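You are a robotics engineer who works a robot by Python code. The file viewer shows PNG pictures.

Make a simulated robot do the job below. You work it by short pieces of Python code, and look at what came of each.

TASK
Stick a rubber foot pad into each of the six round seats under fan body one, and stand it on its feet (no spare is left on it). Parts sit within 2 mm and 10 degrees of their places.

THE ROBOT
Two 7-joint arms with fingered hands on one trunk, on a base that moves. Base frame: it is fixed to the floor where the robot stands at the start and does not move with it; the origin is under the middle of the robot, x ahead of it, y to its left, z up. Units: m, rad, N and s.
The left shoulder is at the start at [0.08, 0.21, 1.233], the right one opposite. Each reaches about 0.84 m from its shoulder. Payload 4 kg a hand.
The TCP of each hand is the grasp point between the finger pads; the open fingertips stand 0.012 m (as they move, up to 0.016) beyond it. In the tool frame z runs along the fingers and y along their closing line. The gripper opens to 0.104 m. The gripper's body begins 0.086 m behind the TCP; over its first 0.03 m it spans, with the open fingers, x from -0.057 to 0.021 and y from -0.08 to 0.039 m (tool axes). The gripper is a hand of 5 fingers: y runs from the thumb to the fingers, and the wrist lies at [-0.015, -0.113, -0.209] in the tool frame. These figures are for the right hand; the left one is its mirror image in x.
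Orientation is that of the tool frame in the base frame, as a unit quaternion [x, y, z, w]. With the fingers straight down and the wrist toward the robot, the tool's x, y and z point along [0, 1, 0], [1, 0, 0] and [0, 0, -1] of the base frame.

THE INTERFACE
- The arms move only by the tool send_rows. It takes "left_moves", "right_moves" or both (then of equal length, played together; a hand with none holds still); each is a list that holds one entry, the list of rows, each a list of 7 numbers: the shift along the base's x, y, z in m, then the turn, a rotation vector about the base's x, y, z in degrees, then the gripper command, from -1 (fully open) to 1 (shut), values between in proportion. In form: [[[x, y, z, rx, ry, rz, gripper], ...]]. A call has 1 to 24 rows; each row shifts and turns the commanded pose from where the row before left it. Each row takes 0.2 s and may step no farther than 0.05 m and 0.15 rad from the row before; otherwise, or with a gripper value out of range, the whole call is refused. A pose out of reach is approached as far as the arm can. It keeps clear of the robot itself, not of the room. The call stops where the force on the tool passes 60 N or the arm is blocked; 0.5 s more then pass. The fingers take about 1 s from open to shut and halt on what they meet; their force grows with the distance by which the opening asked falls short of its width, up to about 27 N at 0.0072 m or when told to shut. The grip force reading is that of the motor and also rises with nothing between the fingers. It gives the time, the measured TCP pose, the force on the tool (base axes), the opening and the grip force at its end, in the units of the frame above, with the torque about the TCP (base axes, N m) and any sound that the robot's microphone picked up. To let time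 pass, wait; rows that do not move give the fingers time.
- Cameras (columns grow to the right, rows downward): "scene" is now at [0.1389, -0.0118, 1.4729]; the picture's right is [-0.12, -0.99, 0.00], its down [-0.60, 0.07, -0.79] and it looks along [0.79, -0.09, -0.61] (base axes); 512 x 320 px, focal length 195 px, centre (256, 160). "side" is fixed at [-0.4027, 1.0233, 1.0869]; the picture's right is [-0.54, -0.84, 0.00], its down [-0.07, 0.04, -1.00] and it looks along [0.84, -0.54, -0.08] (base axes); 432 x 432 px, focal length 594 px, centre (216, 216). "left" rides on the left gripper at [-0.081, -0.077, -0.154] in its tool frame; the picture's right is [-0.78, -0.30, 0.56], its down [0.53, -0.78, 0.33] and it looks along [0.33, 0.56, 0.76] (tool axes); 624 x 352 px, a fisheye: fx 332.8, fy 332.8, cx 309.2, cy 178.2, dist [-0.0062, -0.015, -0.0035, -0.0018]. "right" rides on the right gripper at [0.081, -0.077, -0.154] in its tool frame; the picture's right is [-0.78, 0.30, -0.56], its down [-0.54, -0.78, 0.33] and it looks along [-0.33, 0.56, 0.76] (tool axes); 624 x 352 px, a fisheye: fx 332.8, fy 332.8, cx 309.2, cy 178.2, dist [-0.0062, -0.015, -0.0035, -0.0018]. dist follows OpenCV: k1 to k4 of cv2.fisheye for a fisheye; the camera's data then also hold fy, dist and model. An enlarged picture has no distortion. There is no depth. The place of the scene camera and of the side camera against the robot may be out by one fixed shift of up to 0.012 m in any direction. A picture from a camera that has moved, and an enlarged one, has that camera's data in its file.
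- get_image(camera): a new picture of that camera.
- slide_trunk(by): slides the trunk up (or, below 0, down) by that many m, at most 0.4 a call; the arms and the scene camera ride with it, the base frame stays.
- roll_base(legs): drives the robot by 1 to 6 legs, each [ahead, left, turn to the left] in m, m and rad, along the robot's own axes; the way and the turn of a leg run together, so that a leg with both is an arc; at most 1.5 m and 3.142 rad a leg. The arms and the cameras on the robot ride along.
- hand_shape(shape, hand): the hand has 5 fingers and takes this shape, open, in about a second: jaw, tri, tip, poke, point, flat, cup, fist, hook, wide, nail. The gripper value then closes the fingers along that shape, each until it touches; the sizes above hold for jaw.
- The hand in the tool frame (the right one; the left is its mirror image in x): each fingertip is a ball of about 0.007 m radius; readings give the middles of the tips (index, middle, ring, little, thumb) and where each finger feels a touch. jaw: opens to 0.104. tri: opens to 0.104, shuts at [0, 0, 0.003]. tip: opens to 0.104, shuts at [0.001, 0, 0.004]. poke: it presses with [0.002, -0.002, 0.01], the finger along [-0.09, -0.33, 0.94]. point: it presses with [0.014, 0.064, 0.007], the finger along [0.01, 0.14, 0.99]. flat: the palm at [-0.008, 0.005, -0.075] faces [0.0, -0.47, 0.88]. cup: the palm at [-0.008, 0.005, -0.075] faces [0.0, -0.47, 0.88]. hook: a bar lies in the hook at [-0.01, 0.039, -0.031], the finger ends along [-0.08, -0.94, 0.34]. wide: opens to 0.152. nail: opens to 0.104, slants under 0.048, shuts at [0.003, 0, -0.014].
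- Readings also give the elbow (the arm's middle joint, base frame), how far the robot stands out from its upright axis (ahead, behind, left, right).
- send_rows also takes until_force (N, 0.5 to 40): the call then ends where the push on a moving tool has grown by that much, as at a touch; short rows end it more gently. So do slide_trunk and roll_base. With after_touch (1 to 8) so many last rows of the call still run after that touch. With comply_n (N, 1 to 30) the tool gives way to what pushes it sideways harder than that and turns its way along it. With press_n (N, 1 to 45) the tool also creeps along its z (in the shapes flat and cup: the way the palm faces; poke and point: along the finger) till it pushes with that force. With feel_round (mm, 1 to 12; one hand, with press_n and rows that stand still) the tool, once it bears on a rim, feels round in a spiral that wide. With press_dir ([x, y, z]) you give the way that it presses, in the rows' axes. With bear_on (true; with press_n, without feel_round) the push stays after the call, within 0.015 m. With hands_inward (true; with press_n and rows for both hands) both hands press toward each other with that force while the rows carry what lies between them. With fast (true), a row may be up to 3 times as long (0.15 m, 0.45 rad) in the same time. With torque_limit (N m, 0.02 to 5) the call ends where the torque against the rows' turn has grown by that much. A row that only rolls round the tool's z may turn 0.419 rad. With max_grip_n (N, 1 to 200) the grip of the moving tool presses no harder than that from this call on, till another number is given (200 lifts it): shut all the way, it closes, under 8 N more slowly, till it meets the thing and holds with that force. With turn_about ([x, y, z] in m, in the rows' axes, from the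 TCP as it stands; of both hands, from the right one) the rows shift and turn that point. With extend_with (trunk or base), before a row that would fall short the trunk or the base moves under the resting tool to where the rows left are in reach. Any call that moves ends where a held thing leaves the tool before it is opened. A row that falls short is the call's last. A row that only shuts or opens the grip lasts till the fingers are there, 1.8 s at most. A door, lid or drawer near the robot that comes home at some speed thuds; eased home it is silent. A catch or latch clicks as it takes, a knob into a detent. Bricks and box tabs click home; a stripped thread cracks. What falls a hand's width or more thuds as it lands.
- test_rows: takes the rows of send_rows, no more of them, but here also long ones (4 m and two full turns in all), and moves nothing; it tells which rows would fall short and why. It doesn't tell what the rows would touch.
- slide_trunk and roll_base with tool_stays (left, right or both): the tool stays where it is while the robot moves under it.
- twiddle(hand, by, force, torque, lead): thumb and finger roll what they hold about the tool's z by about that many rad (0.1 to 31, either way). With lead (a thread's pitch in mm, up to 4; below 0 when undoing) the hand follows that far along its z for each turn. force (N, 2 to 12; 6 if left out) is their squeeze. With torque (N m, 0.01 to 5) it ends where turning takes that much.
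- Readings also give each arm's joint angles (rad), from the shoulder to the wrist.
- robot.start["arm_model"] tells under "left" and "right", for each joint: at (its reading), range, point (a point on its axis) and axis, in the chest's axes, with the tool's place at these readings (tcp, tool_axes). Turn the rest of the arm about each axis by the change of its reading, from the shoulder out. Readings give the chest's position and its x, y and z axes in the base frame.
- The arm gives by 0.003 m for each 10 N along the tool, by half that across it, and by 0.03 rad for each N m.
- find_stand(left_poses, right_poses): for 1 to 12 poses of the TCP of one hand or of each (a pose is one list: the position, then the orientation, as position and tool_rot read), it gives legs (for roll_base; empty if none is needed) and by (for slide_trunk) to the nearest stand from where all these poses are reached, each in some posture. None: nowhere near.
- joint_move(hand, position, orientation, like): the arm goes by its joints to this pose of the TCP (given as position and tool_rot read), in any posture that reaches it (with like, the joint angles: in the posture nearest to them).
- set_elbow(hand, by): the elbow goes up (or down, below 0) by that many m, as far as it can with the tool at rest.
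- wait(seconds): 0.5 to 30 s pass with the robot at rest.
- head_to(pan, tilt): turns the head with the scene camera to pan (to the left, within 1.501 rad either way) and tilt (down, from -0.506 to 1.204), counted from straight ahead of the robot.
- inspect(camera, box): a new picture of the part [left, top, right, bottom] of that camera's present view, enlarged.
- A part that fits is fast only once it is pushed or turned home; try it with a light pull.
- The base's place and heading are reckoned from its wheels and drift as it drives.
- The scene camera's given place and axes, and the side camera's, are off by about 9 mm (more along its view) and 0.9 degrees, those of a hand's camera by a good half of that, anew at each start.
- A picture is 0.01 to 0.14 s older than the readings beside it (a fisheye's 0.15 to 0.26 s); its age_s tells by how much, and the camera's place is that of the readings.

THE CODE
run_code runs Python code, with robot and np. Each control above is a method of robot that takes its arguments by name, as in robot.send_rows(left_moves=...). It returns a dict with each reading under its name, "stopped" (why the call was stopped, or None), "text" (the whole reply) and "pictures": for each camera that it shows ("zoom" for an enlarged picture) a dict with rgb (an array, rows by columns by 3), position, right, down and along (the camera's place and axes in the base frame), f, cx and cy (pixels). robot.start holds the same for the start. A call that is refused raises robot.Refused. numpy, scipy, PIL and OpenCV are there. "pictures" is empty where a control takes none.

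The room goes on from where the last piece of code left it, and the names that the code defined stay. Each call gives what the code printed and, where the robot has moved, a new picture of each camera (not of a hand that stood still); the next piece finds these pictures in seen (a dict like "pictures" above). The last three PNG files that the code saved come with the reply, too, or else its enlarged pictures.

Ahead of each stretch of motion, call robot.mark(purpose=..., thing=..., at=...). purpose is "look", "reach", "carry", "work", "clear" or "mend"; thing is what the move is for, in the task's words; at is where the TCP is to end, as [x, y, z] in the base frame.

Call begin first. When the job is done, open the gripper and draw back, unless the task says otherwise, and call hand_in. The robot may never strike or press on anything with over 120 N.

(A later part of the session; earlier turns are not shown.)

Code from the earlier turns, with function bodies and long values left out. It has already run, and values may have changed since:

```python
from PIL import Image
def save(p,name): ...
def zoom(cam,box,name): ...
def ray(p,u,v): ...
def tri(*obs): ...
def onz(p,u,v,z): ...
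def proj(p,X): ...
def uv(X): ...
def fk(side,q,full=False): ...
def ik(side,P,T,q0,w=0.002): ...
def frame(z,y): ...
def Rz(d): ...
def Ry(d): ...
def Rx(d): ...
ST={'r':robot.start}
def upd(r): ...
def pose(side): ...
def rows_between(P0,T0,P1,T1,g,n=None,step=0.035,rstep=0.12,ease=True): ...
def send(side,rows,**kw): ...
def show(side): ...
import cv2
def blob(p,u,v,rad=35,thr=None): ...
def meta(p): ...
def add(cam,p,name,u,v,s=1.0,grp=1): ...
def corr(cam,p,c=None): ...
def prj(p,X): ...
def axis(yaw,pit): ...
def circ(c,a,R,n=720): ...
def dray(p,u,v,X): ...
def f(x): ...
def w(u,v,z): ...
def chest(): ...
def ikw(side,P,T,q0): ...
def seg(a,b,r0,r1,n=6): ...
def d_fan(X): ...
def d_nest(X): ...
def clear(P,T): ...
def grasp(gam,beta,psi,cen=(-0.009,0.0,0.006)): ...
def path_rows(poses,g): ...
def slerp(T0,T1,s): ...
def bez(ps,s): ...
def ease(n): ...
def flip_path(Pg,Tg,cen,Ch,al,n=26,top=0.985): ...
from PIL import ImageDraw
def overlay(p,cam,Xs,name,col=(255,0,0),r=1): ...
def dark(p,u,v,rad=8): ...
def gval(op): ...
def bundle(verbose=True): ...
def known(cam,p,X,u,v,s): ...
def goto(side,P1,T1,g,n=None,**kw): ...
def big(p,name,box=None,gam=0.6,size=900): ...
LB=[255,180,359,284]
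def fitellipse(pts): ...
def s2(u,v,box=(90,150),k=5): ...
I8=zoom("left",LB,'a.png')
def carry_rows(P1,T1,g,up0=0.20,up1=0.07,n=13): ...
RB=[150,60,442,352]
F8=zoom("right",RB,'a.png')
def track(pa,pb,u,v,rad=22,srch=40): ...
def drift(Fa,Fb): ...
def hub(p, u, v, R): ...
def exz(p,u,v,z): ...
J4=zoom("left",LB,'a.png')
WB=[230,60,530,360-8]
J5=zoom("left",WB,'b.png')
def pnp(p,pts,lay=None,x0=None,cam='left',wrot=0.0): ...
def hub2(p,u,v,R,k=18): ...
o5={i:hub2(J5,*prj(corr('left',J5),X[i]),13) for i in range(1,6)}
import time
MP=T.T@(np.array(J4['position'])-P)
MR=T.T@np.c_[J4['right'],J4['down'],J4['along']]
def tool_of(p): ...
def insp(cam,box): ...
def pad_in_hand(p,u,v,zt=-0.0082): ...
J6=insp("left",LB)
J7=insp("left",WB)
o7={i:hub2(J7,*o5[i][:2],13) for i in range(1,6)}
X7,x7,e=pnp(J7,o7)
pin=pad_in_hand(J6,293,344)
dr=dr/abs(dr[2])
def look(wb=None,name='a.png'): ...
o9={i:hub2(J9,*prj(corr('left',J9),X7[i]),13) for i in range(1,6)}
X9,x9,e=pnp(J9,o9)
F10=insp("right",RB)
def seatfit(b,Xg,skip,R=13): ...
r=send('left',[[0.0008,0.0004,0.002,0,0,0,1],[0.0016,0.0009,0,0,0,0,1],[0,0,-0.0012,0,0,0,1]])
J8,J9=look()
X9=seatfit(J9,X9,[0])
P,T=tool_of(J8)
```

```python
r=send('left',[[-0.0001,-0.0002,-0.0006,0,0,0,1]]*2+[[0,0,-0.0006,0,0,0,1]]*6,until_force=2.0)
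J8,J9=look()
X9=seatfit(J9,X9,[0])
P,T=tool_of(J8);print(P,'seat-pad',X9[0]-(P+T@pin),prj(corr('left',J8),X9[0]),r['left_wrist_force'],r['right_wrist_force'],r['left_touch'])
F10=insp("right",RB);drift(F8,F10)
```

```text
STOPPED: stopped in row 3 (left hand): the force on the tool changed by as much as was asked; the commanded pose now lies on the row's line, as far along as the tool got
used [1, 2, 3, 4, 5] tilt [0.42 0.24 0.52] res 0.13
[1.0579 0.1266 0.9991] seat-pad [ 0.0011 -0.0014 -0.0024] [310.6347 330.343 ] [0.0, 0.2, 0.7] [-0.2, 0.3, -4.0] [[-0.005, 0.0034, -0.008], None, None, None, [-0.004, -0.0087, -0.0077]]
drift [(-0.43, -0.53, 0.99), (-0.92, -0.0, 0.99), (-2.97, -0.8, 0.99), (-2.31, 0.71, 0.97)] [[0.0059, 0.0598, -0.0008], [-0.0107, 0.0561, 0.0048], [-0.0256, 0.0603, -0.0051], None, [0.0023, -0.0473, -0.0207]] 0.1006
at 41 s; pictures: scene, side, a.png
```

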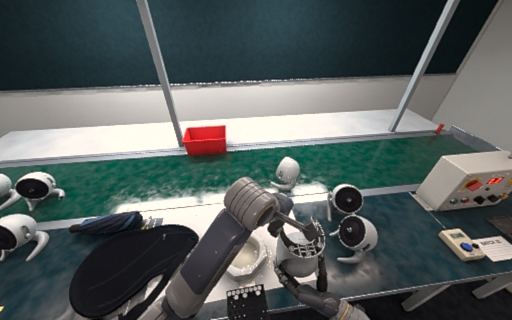

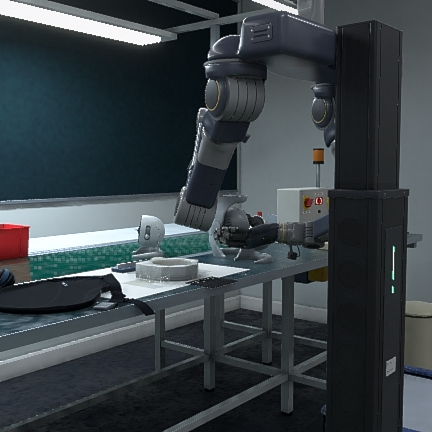

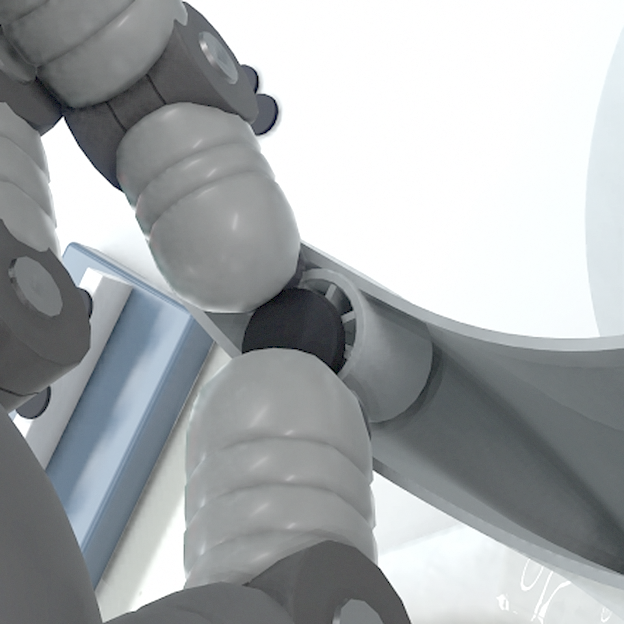

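```python
BIAS=np.array([-0.00057,-0.0003,0.0023])
def meas(skip,k,Xg,wb=None):
    a,b=look(wb);X=seatfit(b,Xg,skip);P,T=tool_of(a)
    d=X[k]-(P+T@pin)+BIAS
    print('offset mm',(d*1000).round(2),'seat px',prj(corr('left',a),X[k]).round(1),'F',ST['r']['left_wrist_force'],ST['r']['right_wrist_force'])
    return X,d,a
r=send('left',[[0.0001,-0.0008,0.0006,0,0,0,1]])
X9,d,J8=meas([0],0,X9)
F10=insp("right",RB);drift(F8,F10)
```

```text
used [1, 2, 3, 4] tilt [0.43 0.56 0.73] res 0.04
offset mm [ 0.49 -1.62 -0.42] seat px [311.9 331.9] F [0.0, 0.6, -0.1] [-2.0, -1.3, -4.9]
drift [(-1.14, -0.93, 1.0), (-1.14, 0.06, 0.99), (-2.38, -0.17, 0.97), (-2.12, 0.73, 0.96)] [[0.0063, 0.06, -0.0004], [-0.0096, 0.0563, 0.0048], [-0.0255, 0.0584, -0.0052], None, [0.0017, -0.0471, -0.0204]] 0.1006
at 42 s; pictures: scene, side, a.png
```

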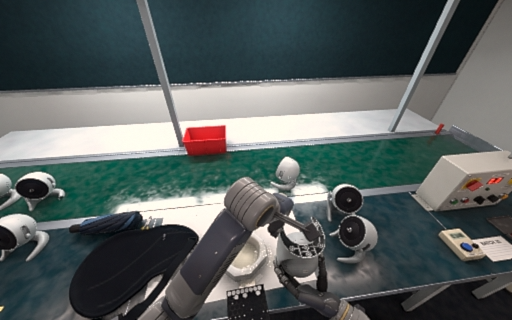

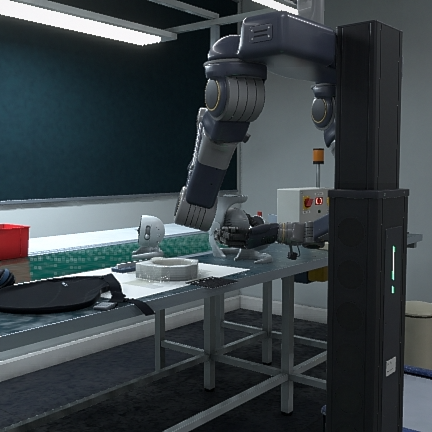

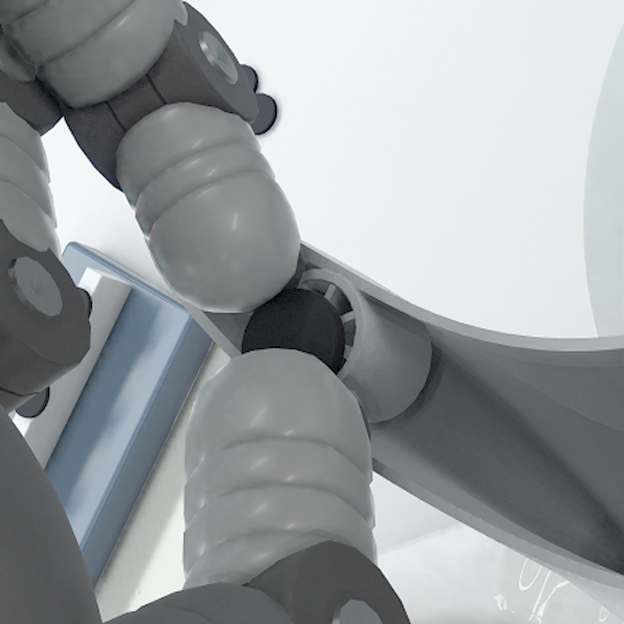

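```python
r=send('left',[[0.0002,-0.0011,0.0012,0,0,0,1]])
X9,d,J8=meas([0],0,X9)
F10=insp("right",RB);drift(F8,F10)
```

```text
used [1, 2, 3, 4, 5] tilt [0.18 0.35 0.83] res 0.14
offset mm [ 0.47  1.21 -2.4 ] seat px [305.2 357.6] F [0.2, 0.2, -0.7] [0.3, -0.2, -3.8]
drift [(0.1, -2.41, 0.99), (0.03, -2.01, 0.99), (-1.68, -3.42, 0.98), (-1.65, -0.57, 0.92)] [[0.0066, 0.0614, 0.0004], [-0.0104, 0.0569, 0.0046], [-0.0248, 0.0607, -0.0049], None, [0.0006, -0.0501, -0.0004]] 0.1015
at 43 s; pictures: scene, side, a.png
```

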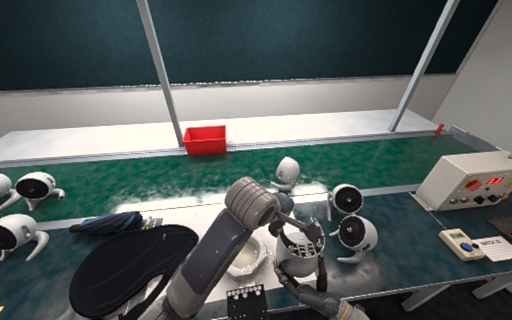

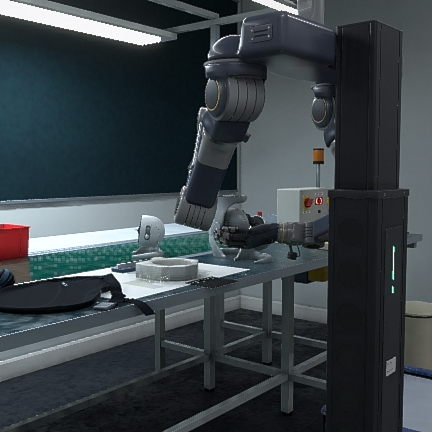

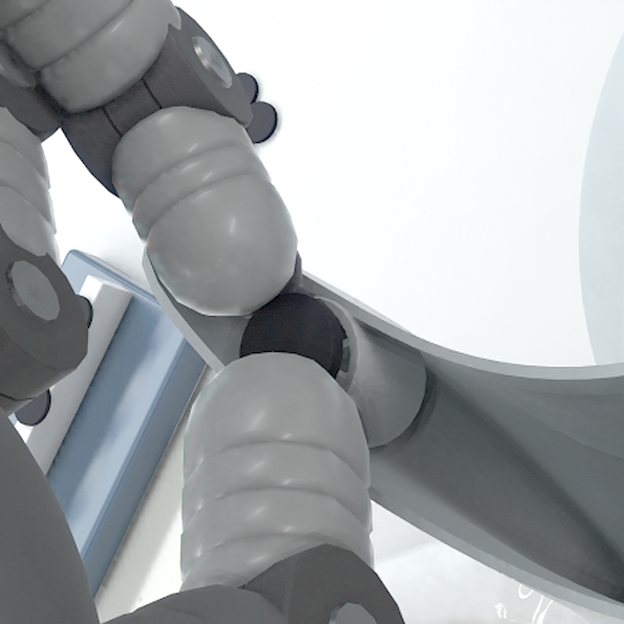

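```python
def pad_outline(p,X,n=72,R=0.0055,t=0.0015,nrm=None):
    q=corr('left',p);nrm=np.array([1e-6,0,1.]) if nrm is None else nrm
    pts=np.r_[prj(q,circ(X+nrm*t/2,nrm,R,n)),prj(q,circ(X-nrm*t/2,nrm,R,n))]
    return cv2.convexHull(pts.astype('float32'))[:,0]
def find_pad(p,u0=291,v0=346,show_=True):
    im=cv2.GaussianBlur(np.array(p['rgb']).astype('float32').mean(2),(0,0),0.8)
    P,T=tool_of(p);X=P+T@pad_in_hand(p,u0,v0);h=pad_outline(p,X)-[u0,v0]
    h=np.r_[h,h[:1]];s=np.r_[0,np.cumsum(np.linalg.norm(np.diff(h,axis=0),axis=1))];t=np.linspace(0,s[-1],120,endpoint=False)
    h=np.c_[np.interp(t,s,h[:,0]),np.interp(t,s,h[:,1])];h=h[h[:,1]<2];n=h/np.linalg.norm(h,axis=1)[:,None]
    lg=np.log(im+4)
    def sm(Q): return cv2.remap(lg,Q[:,0].astype('float32')[None],Q[:,1].astype('float32')[None],cv2.INTER_LINEAR)[0]
    best=max((np.minimum(sm(h+[u,v]+2*n)-sm(h+[u,v]-2*n),0.5).mean(),u,v) for u in np.arange(u0-22,u0+22,.5) for v in np.arange(v0-22,v0+22,.5))
    return best[1],best[2],round(float(best[0]),2)
def meas(skip,k,Xg,wb=None,name='a.png'):
    global pin
    a,b=look(wb,name);X=seatfit(b,Xg,skip);P,T=tool_of(a)
    u,v,sc=find_pad(a);pin=pad_in_hand(a,u,v)
    d=X[k]-(P+T@pin)+BIAS
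    im=Image.open(name);dr_=ImageDraw.Draw(im)
    for x,y in pad_outline(a,P+T@pin)[::3]:dr_.point((x,y),fill=(255,0,0))
    for x,y in prj(corr('left',a),circ(X[k],np.array([1e-6,0,1.]),0.0063,40)):dr_.point((x,y),fill=(0,255,0))
    im.save(name)
    print('offset mm',(d*1000).round(2),'pad px',(u,v,sc),'seat px',prj(corr('left',a),X[k]).round(1),'F',ST['r']['left_wrist_force'],ST['r']['right_wrist_force'])
    return X,d,a
print(find_pad(J6),find_pad(J8),find_pad(I8))
X9,d,J8=meas([0],0,X9)
r=send('left',[[0.0005,0.0003,-0.0016,0,0,0,1]])
X9,d,J8=meas([0],0,X9)
```

```text
(np.float64(292.0), np.float64(346.5), 0.48) (np.float64(291.5), np.float64(350.0), 0.49) (np.float64(285.0), np.float64(350.0), 0.5)
used [1, 2, 3, 4, 5] tilt [0.2  0.34 0.84] res 0.13
offset mm [ 0.77  0.72 -2.37] pad px (np.float64(291.5), np.float64(350.0), 0.49) seat px [305.  357.7] F [0.2, 0.2, -0.7] [0.3, -0.2, -3.8]
used [1, 2, 3, 4, 5] tilt [0.2  0.23 0.76] res 0.1
offset mm [ 1.07  0.16 -1.3 ] pad px (np.float64(295.5), np.float64(350.5), 0.5) seat px [304.8 349.7] F [0.3, 0.1, 0.4] [-0.3, 0.1, -3.5]
at 44 s; pictures: scene, side, a.png
```

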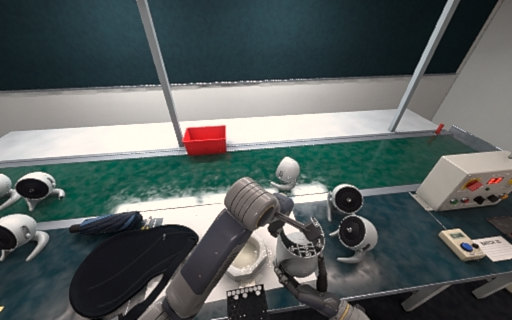

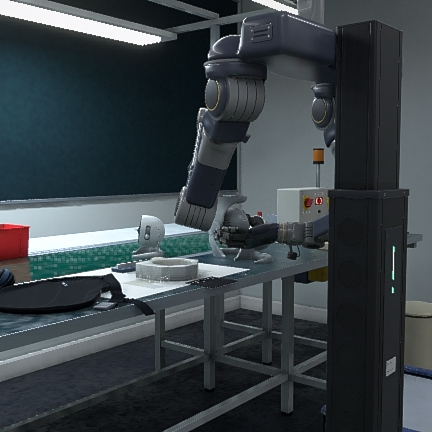

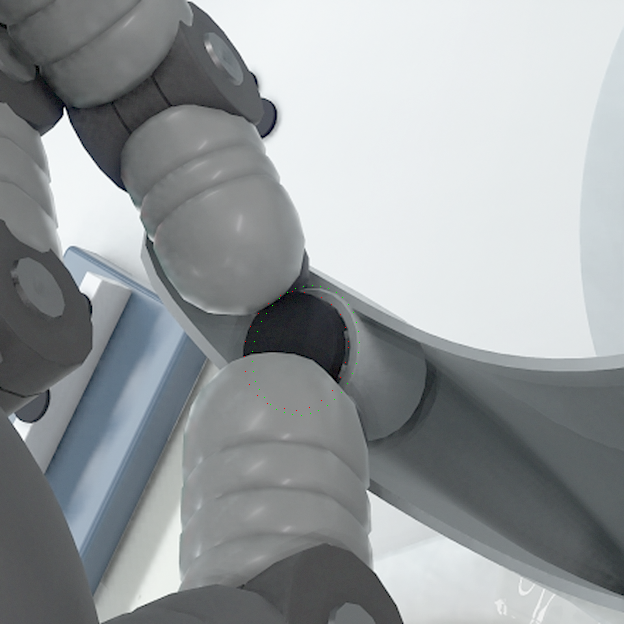

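```python
r=send('left',[[0.0010,0.0002,-0.0007,0,0,0,1]])
X9,d,J8=meas([0],0,X9)
```

```text
used [1, 2, 3, 4, 5] tilt [0.08 0.66 0.58] res 0.1
offset mm [ 0.89 -0.08 -0.53] pad px (np.float64(293.0), np.float64(350.5), 0.5) seat px [300.4 347.6] F [0.2, 0.5, 0.6] [-0.1, -0.7, -3.6]
at 44 s; pictures: scene, side, a.png
```

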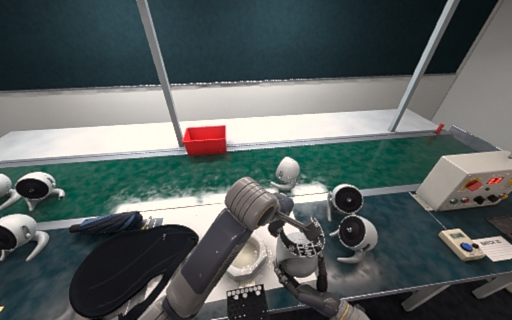

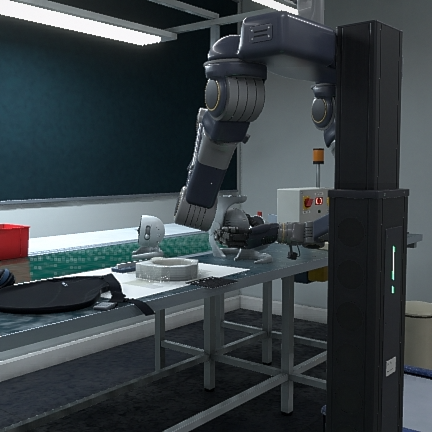

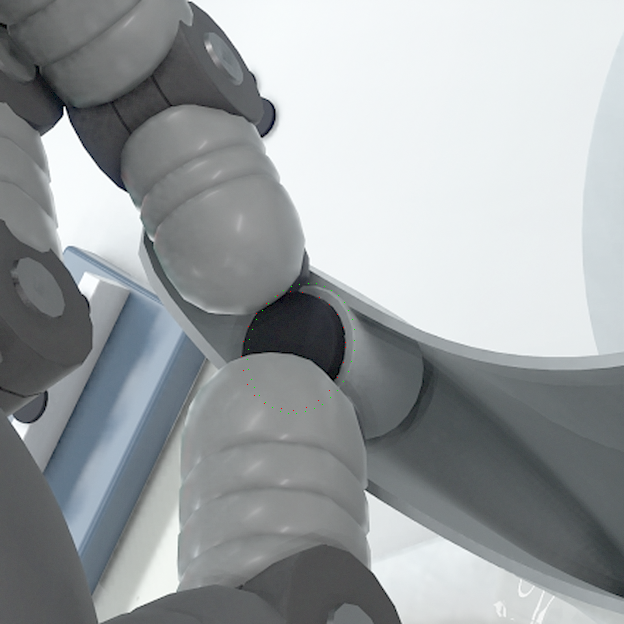

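```python
robot.mark(purpose="work",thing="rubber foot pad",at=list(map(float,pose('left')[0])))
r=send('left',[[0.0007,0,0,0,0,0,1],[0,0,0,0,0,0,gval(0.008)],[0,0,0,0,0,0,gval(0.011)],[0,0,0,0,0,0,gval(0.015)]])
show('left');print(r['text'][-200:])
X9,d,J8=meas([0],0,X9)
K1=insp("left",[280,215,330,265]);big(K1,'b.png',size=624,gam=0.5)
```

```text
left {'position': [1.0582, 0.1254, 0.9974], 'tool_rot': [0.82, 0.572, -0.002, 0.001], 'wrist_force': [0.1, -0.5, 0.4], 'mean force': [-0.07, 0.21, 0.32], 'ft_torque': [-0.03, 0.01, 0.02], 'opening': 0.0157, 'grip_force': 0.1, 'shape': 'nail', 'fingertips': [[-0.0034, 0.0145, -0.0131], [0.0076, -0.0045, -0.0491], [0.0249, -0.0061, -0.059], [0.0375, -0.0071, -0.064], [-0.0035, -0.0171, -0.0141]], 'joint angles': [-0.398, 0.688, -0.431, 1.714, 0.169, -1.7, 0.25], 'elbow': [0.8013, 0.3152, 0.9879]}

stands out: [0.49, 0.27, 0.294, 0.341]
chest position: [0.6137, 0.1, 1.2319]
chest axes: [[0.9528, 0.3036, -0.0017], [-0.3036, 0.9528, 0.0006], [0.0018, -0.0001, 1.0]]
head pan, tilt: [-0.115, 0.653]
used [1, 2, 3, 4, 5] tilt [-0.22 -0.26  0.69] res 0.15
offset mm [-0.32  0.38 -0.13] pad px (np.float64(294.0), np.float64(365.0), 0.4) seat px [302.7 373.1] F [0.1, -0.5, 0.4] [-0.7, -0.3, -3.9]
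at 46 s; pictures: scene, left, side, a.png, b.png
```

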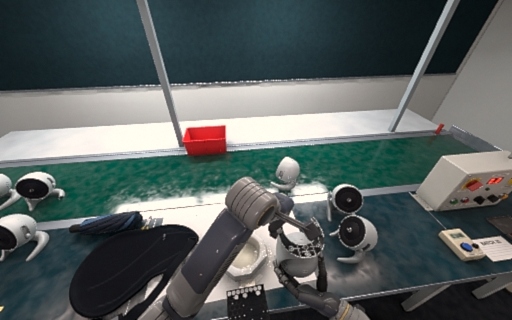

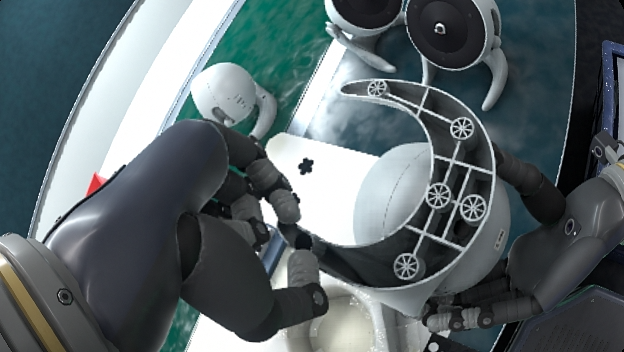

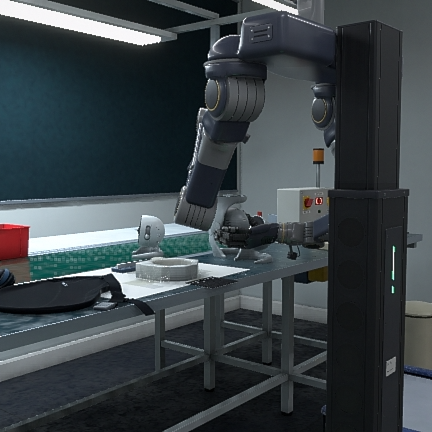

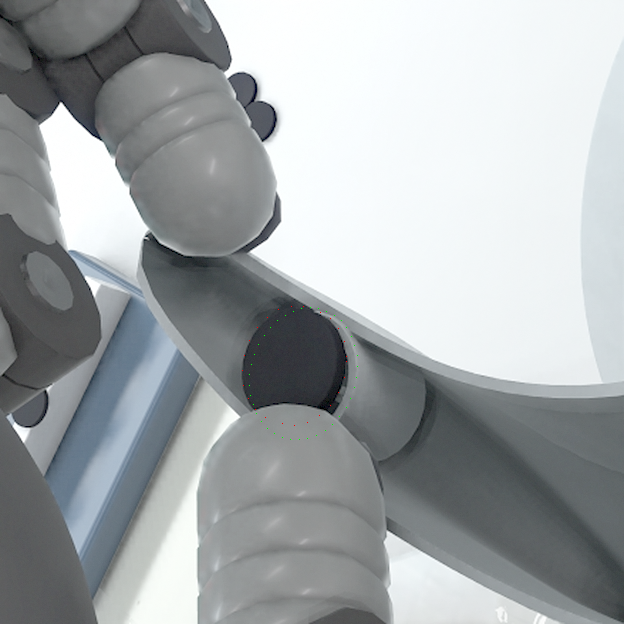

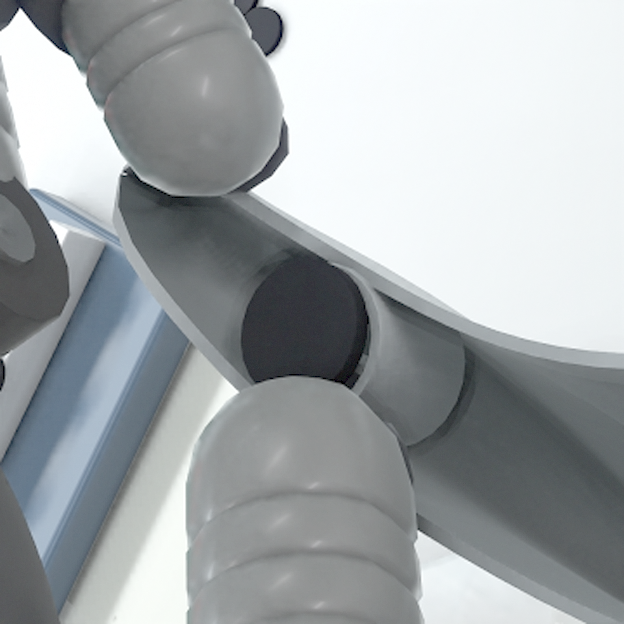

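```python
r=send('left',[[0,0,0.003,0,0,0,gval(0.015)],[0,0,0.0025,0,0,0,gval(0.015)],[0,0,0,0,0,0,1]],max_grip_n=8)
show('left')
a,b=look();X9=seatfit(b,X9,[0]);P,T=tool_of(a);print(T.T@(X9[0]-P),prj(corr('left',a),X9[0]))
F10=insp("right",RB);drift(F8,F10)
```

```text
left {'position': [1.0595, 0.1252, 1.0019], 'tool_rot': [0.82, 0.572, -0.002, 0.001], 'wrist_force': [0.2, 0.4, 0.8], 'ft_torque': [0.04, -0.03, 0.05], 'opening': 0.0001, 'grip_force': 8.3, 'shape': 'nail', 'fingertips': [[-0.0038, 0.0048, -0.0126], [0.0086, -0.004, -0.0473], [0.0251, -0.007, -0.0546], [0.0375, -0.0073, -0.0615], [-0.0022, -0.0078, -0.0149]], 'joint angles': [-0.401, 0.703, -0.426, 1.71, 0.175, -1.71, 0.251], 'elbow': [0.8044, 0.3162, 0.99]}
used [1, 2, 3, 4, 5] tilt [0.16 0.07 0.64] res 0.12
[-0.0027 -0.0069 -0.001 ] [340.6348 380.6359]
drift [(-0.95, -0.25, 0.99), (-0.7, -0.08, 0.99), (-1.02, -1.16, 0.99), (-1.44, -0.36, 0.96)] [[0.0073, 0.0599, -0.0004], [-0.0101, 0.057, 0.0037], [-0.0249, 0.0607, -0.0052], None, [0.0014, -0.0469, -0.0191]] 0.1013
at 48 s; pictures: scene, left, side, a.png
```

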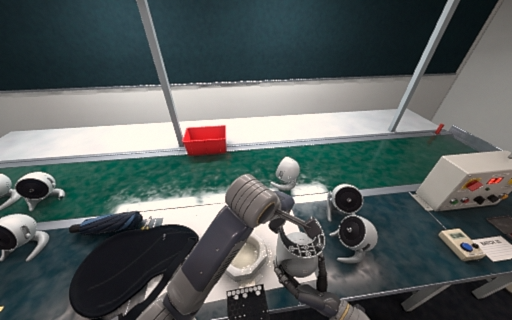

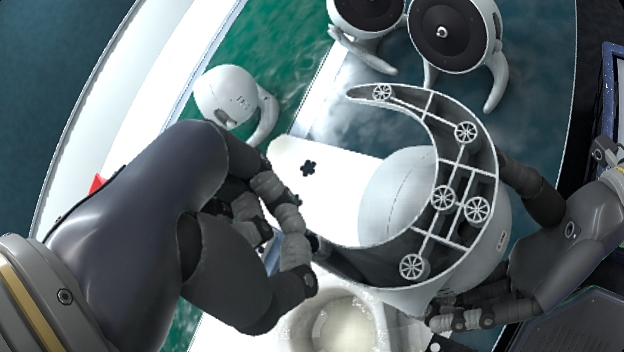

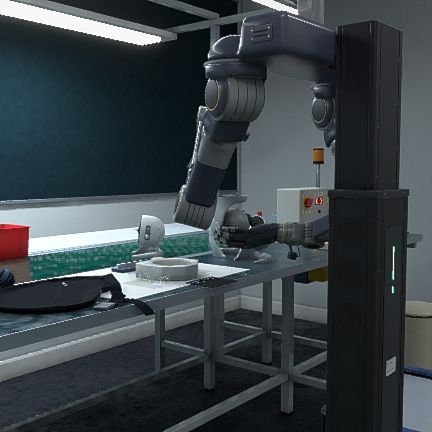

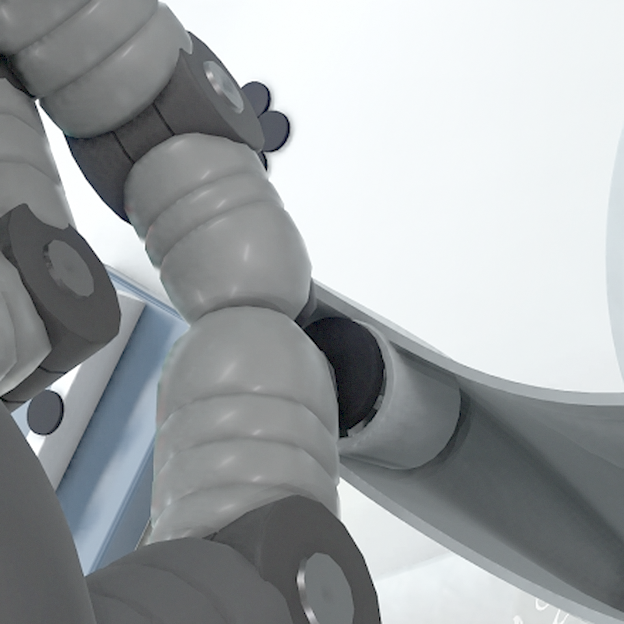

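```python
P,T=pose('left');dv=T@np.array([0.0005,-0.0068,0])
r=send('left',[[float(dv[0]),float(dv[1]),-0.001,0,0,0,1]])
r=send('left',[[0,0,0,0,0,0,1]]*6,press_n=6,bear_on=True)
print(r['text'][:150]);show('left');show('right');print([k for k in r if 'sound' in k or 'hear' in k])
a,b=look();X9=seatfit(b,X9,[0]);P,T=tool_of(a);print(T.T@(X9[0]-P),prj(corr('left',a),X9[0]),X9[0])
F10=insp("right",RB);drift(F8,F10)
```

```text
clock: 50.2
left_position: [1.0544, 0.1299, 0.9965]
left_tool_rot: [0.819, 0.573, -0.001, 0.002]
left_wrist_force: [1.4, 0.3, 4.8]
left_mean force: [0
left {'position': [1.0544, 0.1299, 0.9965], 'tool_rot': [0.819, 0.573, -0.001, 0.002], 'wrist_force': [1.4, 0.3, 4.8], 'mean force': [0.98, 0.3, 3.1], 'still pressing with': 6, 'ft_torque': [-0.03, -0.01, -0.01], 'opening': 0.0001, 'grip_force': 8.6, 'shape': 'nail', 'fingertips': [[-0.0036, 0.0028, -0.0137], [0.0085, -0.0024, -0.0595], [0.0248, -0.0038, -0.0657], [0.0381, -0.0054, -0.0713], [-0.0021, -0.0069, -0.0162]], 'joint angles': [-0.391, 0.668, -0.431, 1.738, 0.164, -1.702, 0.248], 'elbow': [0.7952, 0.3175, 0.988]}
right {'position': [1.0328, 0.064, 0.9212], 'tool_rot': [-0.27, 0.444, -0.058, 0.852], 'wrist_force': [-1.2, -2.5, -7.7], 'mean force': [-0.89, -0.15, -6.1], 'ft_torque': [-0.16, 0.0, 0.09], 'opening': 0.1013, 'grip_force': 26.7, 'shape': 'wide', 'fingertips': [[0.0069, 0.0632, -0.0001], [-0.0098, 0.0593, 0.004], [-0.0276, 0.0641, -0.0025], [-0.0438, 0.0575, -0.0195], [0.0005, -0.0562, 0.0025]], 'touch': [[0.0066, 0.0603, -0.0001], [-0.0093, 0.0566, 0.0041], [-0.0245, 0.0602, -0.0049], None, [0.0021, -0.0469, -0.0197]], 'joint angles': [0.414, -0.504, 0.089, 1.719, 1.812, -1.239, 1.986], 'elbow': [0.591, -0.0556, 0.98]}
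[]
used [1, 2, 3, 4, 5] tilt [-0.6   1.38  0.39] res 0.12
[-0.0027  0.0011 -0.0039] [300.5992 303.2867] [1.0551 0.1243 1.0015]
drift [(-0.08, -0.2, 0.99), (-2.04, -0.5, 0.96), (-6.49, -4.78, 0.97), (-5.72, -0.71, 0.84)] [[0.0066, 0.0603, -0.0001], [-0.0093, 0.0566, 0.0041], [-0.0245, 0.0602, -0.0049], None, [0.0021, -0.0469, -0.0197]] 0.1013
at 50 s; pictures: scene, left, side, a.png
```

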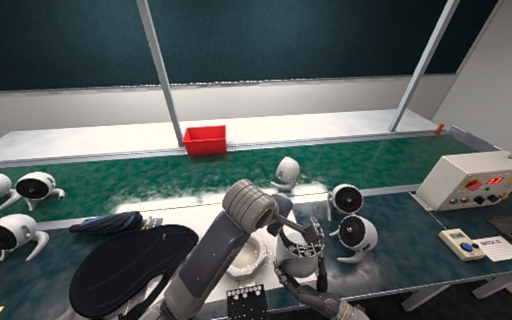

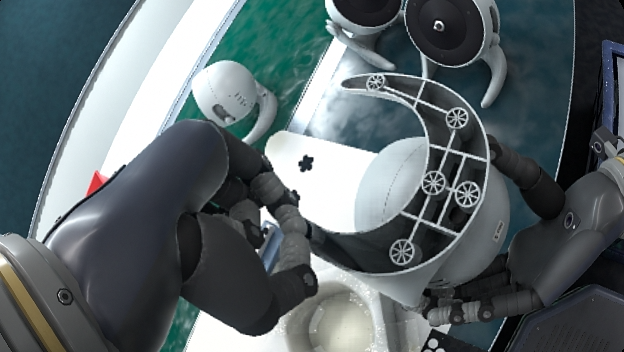

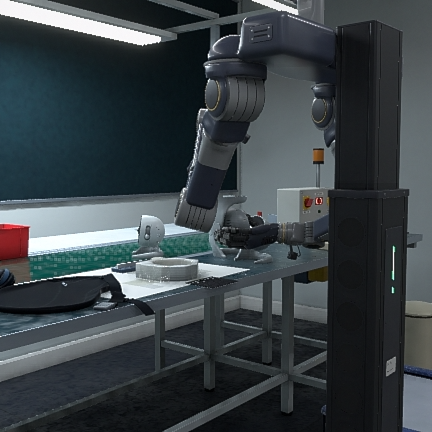

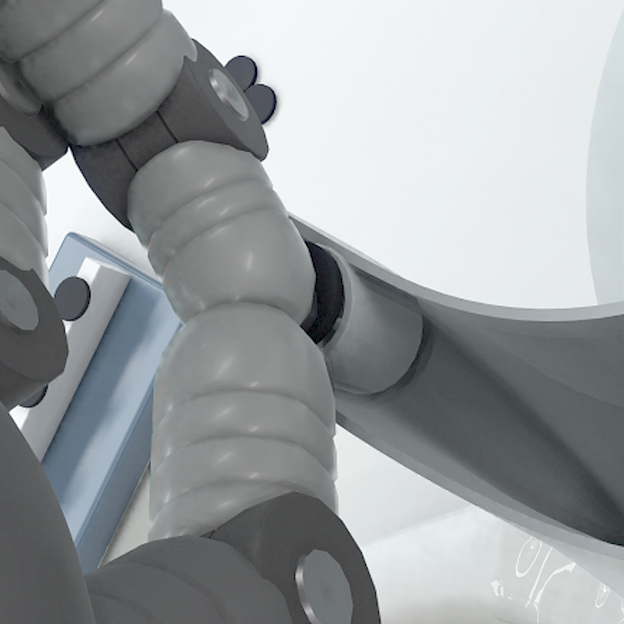

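```python
r=send('left',[[0,0,0,0,0,0,1]]*7,press_n=10,bear_on=True)
print(r['text'][:100]);print(r['left_wrist_force'],r['left_mean force'],r['right_wrist_force'],r['right_ft_torque'],r['left_fingertips'],r.get('left_touch'),[k for k in r if k not in robot.start])
a,b=look();X9=seatfit(b,X9,[0]);P,T=tool_of(a);print(T.T@(X9[0]-P),prj(corr('left',a),X9[0]),X9[0])
F10=insp("right",RB);drift(F8,F10)
```

```text
clock: 51.9
left_position: [1.0549, 0.1301, 0.9923]
left_tool_rot: [0.818, 0.575, 0.0, 0.004]
left_w
[3.4, 1.7, 8.1] [1.85, 1.34, 6.93] [-3.7, -1.1, -11.0] [-0.35, 0.0, 0.15] [[-0.0036, 0.0028, -0.0137], [0.0085, -0.0024, -0.0595], [0.0248, -0.0038, -0.0657], [0.0381, -0.0054, -0.0713], [-0.0021, -0.0069, -0.0162]] None ['left_mean force', 'left_still pressing with', 'right_mean force', 'right_touch', "left joints allow a turn about the tool's z of"]
used [1, 2, 3, 4, 5] tilt [-1.32  1.88  0.54] res 0.14
[-0.0027  0.0003 -0.005 ] [297.3605 307.7055] [1.0551 0.1254 0.9985]
drift [(-1.13, -0.51, 0.99), (-2.06, -0.12, 0.96), (-8.58, -9.28, 0.97), (-8.08, -2.72, 0.78)] [[0.0075, 0.059, -0.0001], [-0.009, 0.0572, 0.0042], [-0.0246, 0.0599, -0.0048], None, [0.0023, -0.0466, -0.0182]] 0.1013
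at 52 s; pictures: scene, left, side, a.png
```

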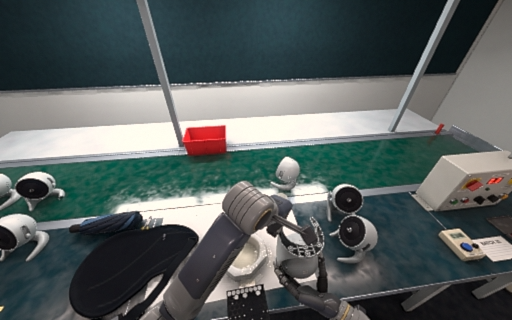

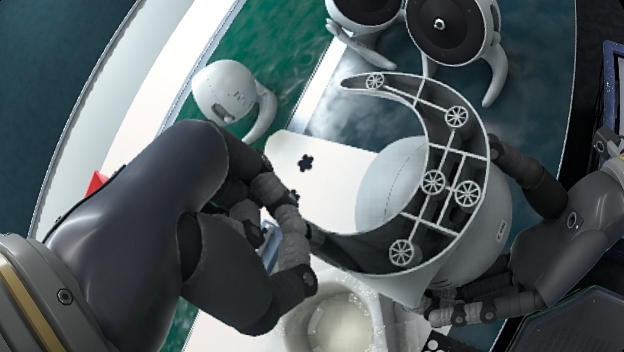

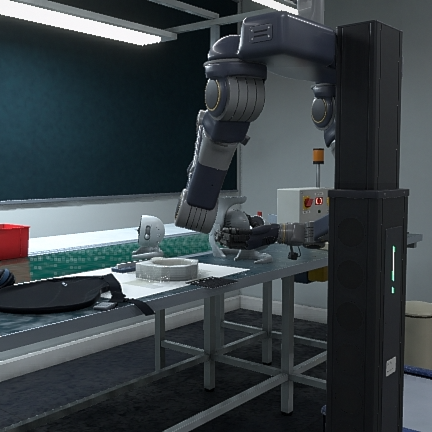

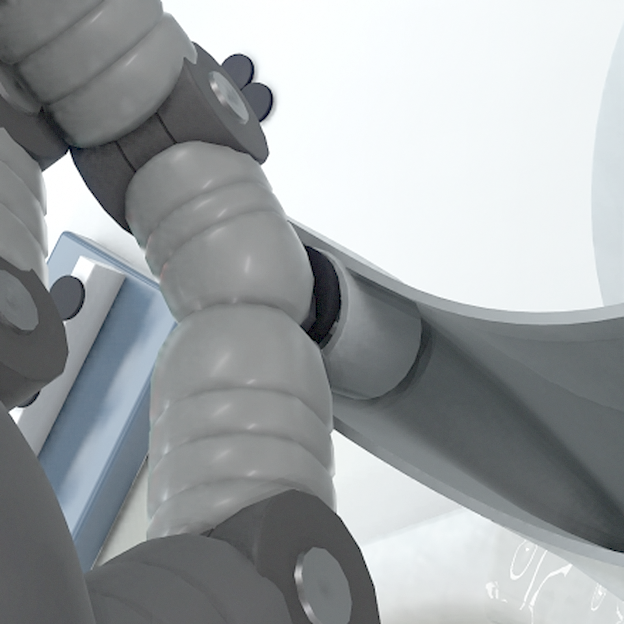

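```python
P,T=pose('left');dv=T@np.array([0,0.004,0])
g=gval(0.018)
r=send('left',[[0,0,0.004,0,0,0,1],[0,0,0.005,0,0,0,1],[float(dv[0]),float(dv[1]),0.003,0,0,0,g],[0,0,0,0,0,0,g]])
a,b=look();X9=seatfit(b,X9,[0]);P,T=tool_of(a);print(T.T@(X9[0]-P),prj(corr('left',a),X9[0]),X9[0])
def padcheck(a,X,name='a.png'):
    q=corr('left',a);u,v=prj(q,X+[0,0,0.00075]);u,v,sc=find_pad(a,u,v)
    o,d=ray(q,u,v);Y=o+d*(X[2]+0.00075-o[2])/d[2];print('pad-seat mm',((Y-X)*1000).round(2),sc);return Y
padcheck(a,X9[0])
K1=insp("left",[285,215,335,265]);big(K1,'b.png',size=624,gam=0.5)
F10=insp("right",RB);drift(F8,F10)
```

```text
used [1, 2, 3, 4, 5] tilt [-0.3   2.03  0.4 ] res 0.09
[-0.0011 -0.0003 -0.0025] [300.6118 325.4988] [1.0571 0.1259 1.0032]
pad-seat mm [0.51 0.12 0.75] 0.5
drift [(-0.81, -0.68, 0.99), (-1.97, -0.43, 0.99), (-10.26, -8.64, 0.98), (-9.15, -0.13, 0.78)] [[0.0072, 0.0596, -0.0002], [-0.0086, 0.0572, 0.0047], [-0.0254, 0.0588, -0.0049], None, [0.0008, -0.0497, -0.0024]] 0.1013
at 53 s; pictures: scene, right, left, side, a.png, b.png
```

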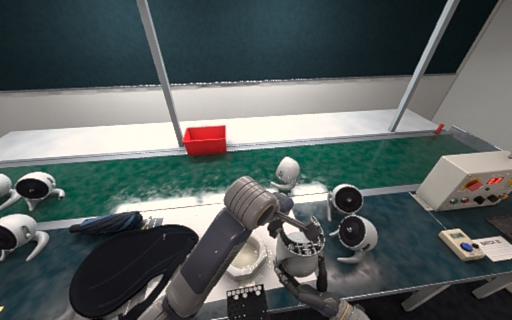

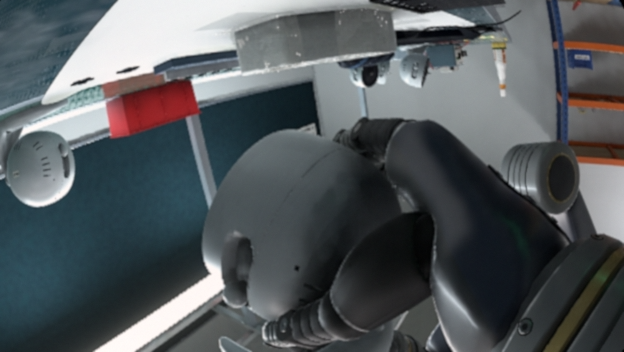

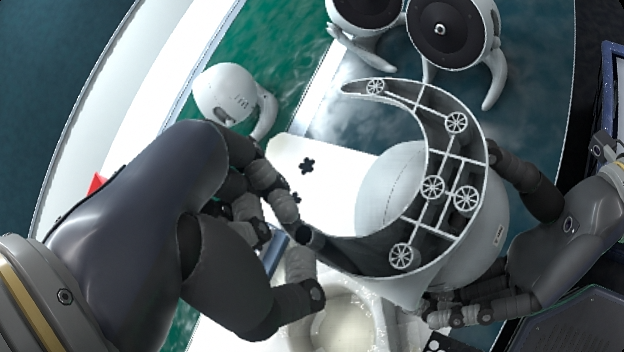

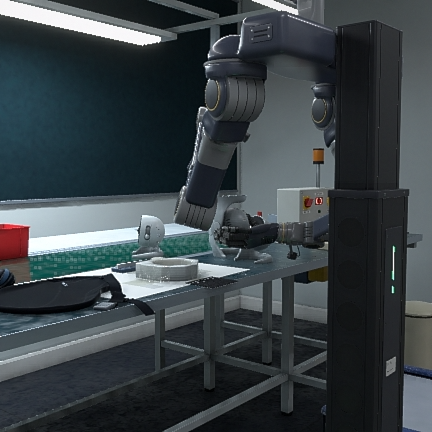

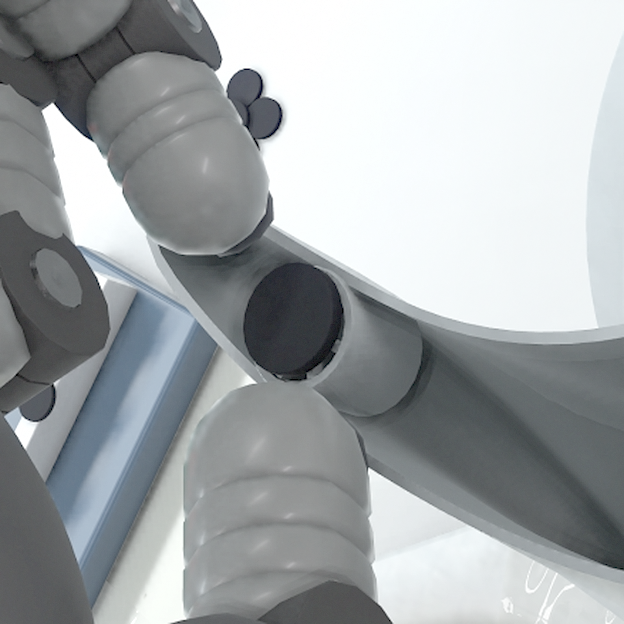

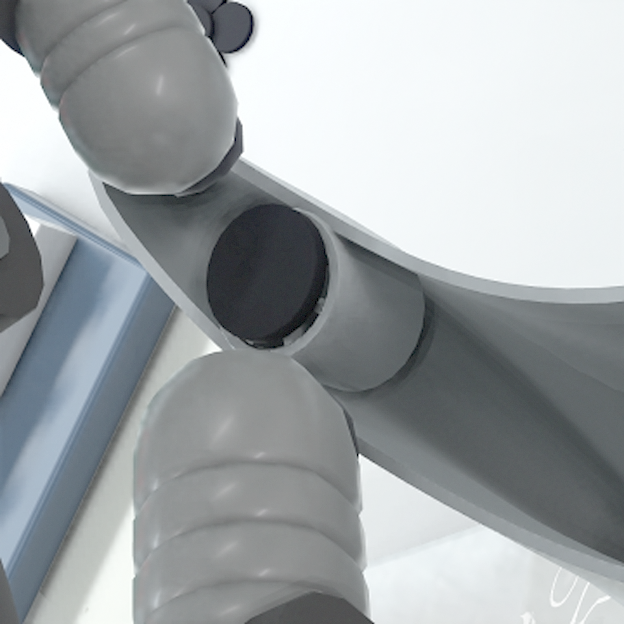

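```python
P,T=tool_of(a);dv=T@np.array([0.0013,0.0037,0])
r=send('left',[[float(dv[0]),float(dv[1]),-0.0015,0,0,0,g],[0,0,-0.0018,0,0,0,g]])
a,b=look();X9=seatfit(b,X9,[0]);P,T=tool_of(a);print(T.T@(X9[0]-P),r['left_wrist_force'])
```

```text
used [1, 2, 3, 4, 5] tilt [-0.14  1.83  0.63] res 0.16
[-0.0031 -0.005  -0.005 ] [0.0, -0.5, 0.0]
at 54 s; pictures: scene, left, side, a.png
```

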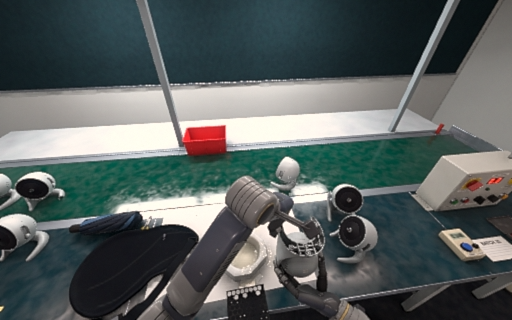

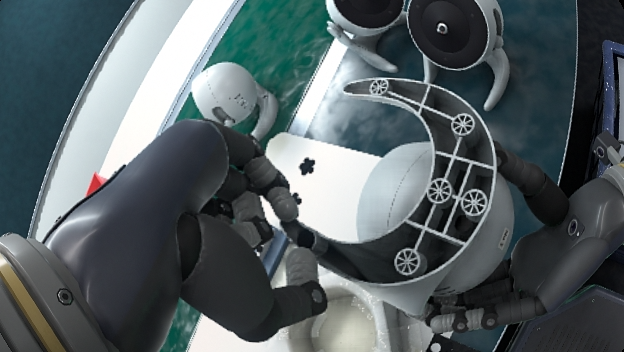

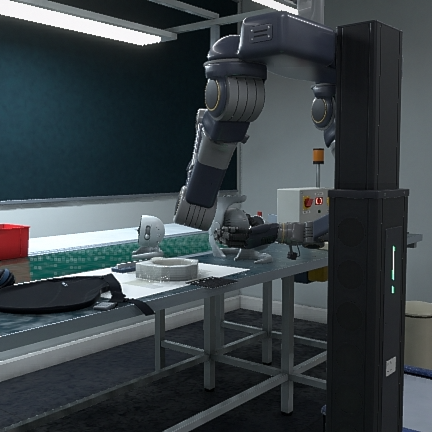

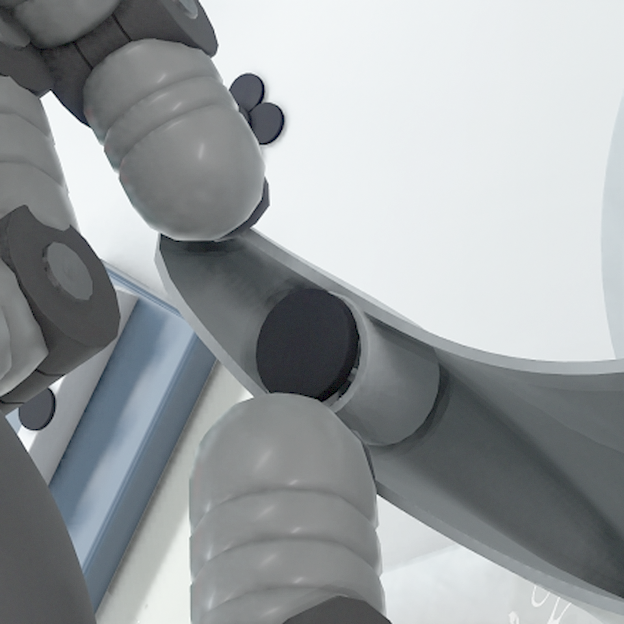

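```python
r=send('left',[[0,0,-0.0005,0,0,0,g],[0,0,0,0,0,0,1]],max_grip_n=3)
print(r['left_opening'],r.get('left_touch'),r['left_grip_force'])
a,b=look(name='b.png');X9=seatfit(b,X9,[0]);P,T=tool_of(a);print(T.T@(X9[0]-P),X9[0],r['left_wrist_force'])
if r['left_opening']>0.003:
    r=send('left',[[0,0,0.0007,0,0,0,1]]*5+[[0,0,0,0,0,0,1]]*2,until_force=1.5)
    print(r['left_opening'],r.get('left_touch'),r['left_wrist_force'],r.get('left_mean force'),r['right_wrist_force'])
    a,b=look();X9=seatfit(b,X9,[0]);P,T=tool_of(a);print(T.T@(X9[0]-P),X9[0])
```

```text
0.0045 [[-0.0048, 0.0031, -0.0068], None, None, None, [-0.0053, -0.0079, -0.0086]] 3.4
used [1, 2, 3, 4, 5] tilt [-0.16  1.74  0.62] res 0.14
[-0.0029 -0.0051 -0.0057] [1.0561 0.124  1.0039] [0.8, 0.7, 0.4]
0.0045 [[-0.005, 0.0035, -0.0068], None, None, None, [-0.0052, -0.0075, -0.008]] [0.7, 0.1, -0.6] [-0.06, 0.07, 0.15] [0.3, -0.1, -4.0]
used [1, 2, 3, 4, 5] tilt [-0.29  1.69  0.58] res 0.1
[-0.0025 -0.0053 -0.0041] [1.0566 0.1245 1.0021]
at 57 s; pictures: scene, left, side, b.png, a.png
```

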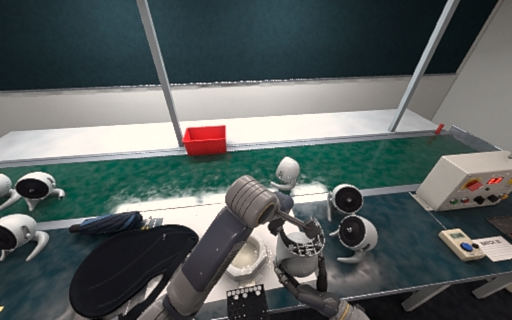

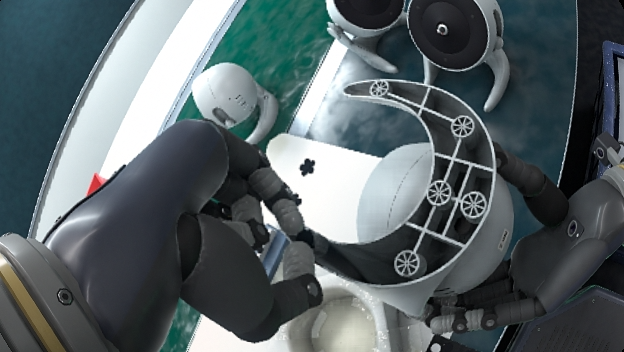

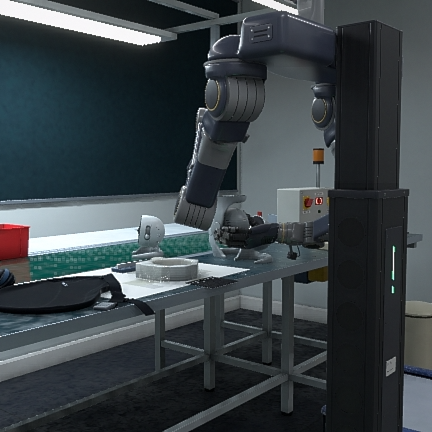

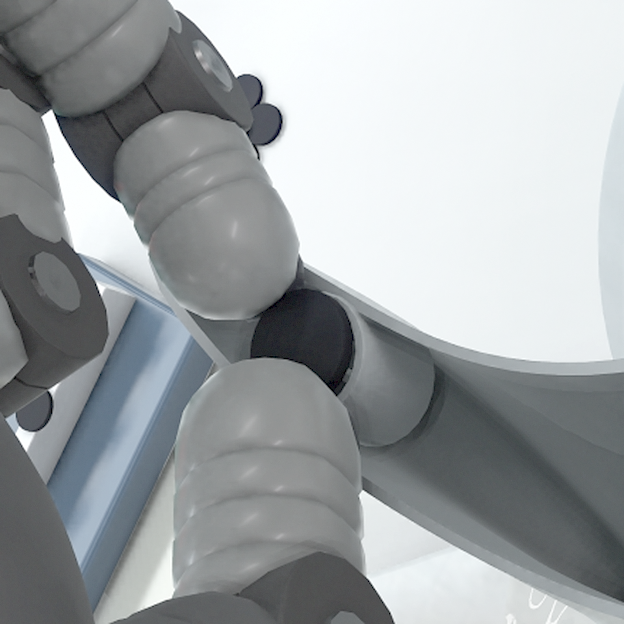

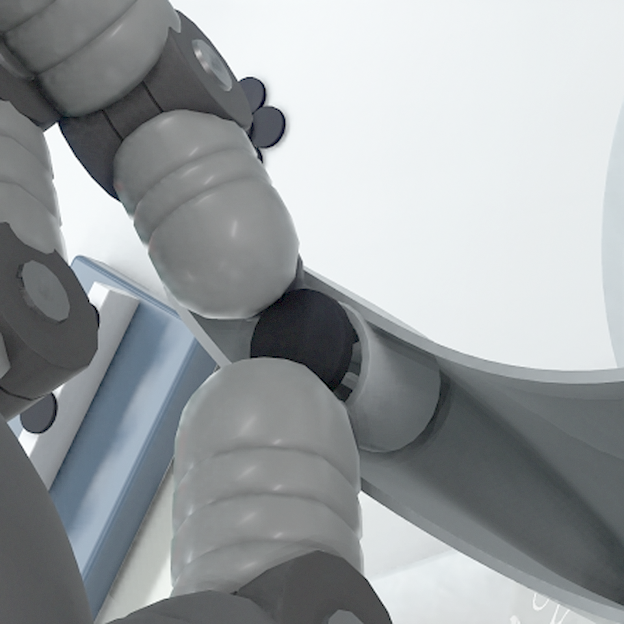

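```python
robot.mark(purpose="mend",thing="rubber foot pad",at=list(map(float,pose('left')[0]-[0,0,0.002])))
X9,d,a=meas([0],0,X9)
r=send('left',[[0,0,-0.0025,0,0,0,1]])
X9,d,a=meas([0],0,X9)
```

```text
used [1, 2, 3, 4, 5] tilt [-0.29  1.69  0.58] res 0.1
offset mm [-0.1   0.88 -1.84] pad px (np.float64(302.5), np.float64(347.0), 0.47) seat px [316.6 361. ] F [0.7, 0.1, -0.6] [0.3, -0.1, -4.0]
used [1, 2, 3, 4, 5] tilt [-0.32  1.69  0.49] res 0.13
offset mm [ 0.55  0.09 -0.33] pad px (np.float64(299.5), np.float64(347.5), 0.5) seat px [306.3 347.9] F [0.3, -0.1, -0.4] [-0.1, -0.1, -3.2]
at 58 s; pictures: scene, side, a.png
```

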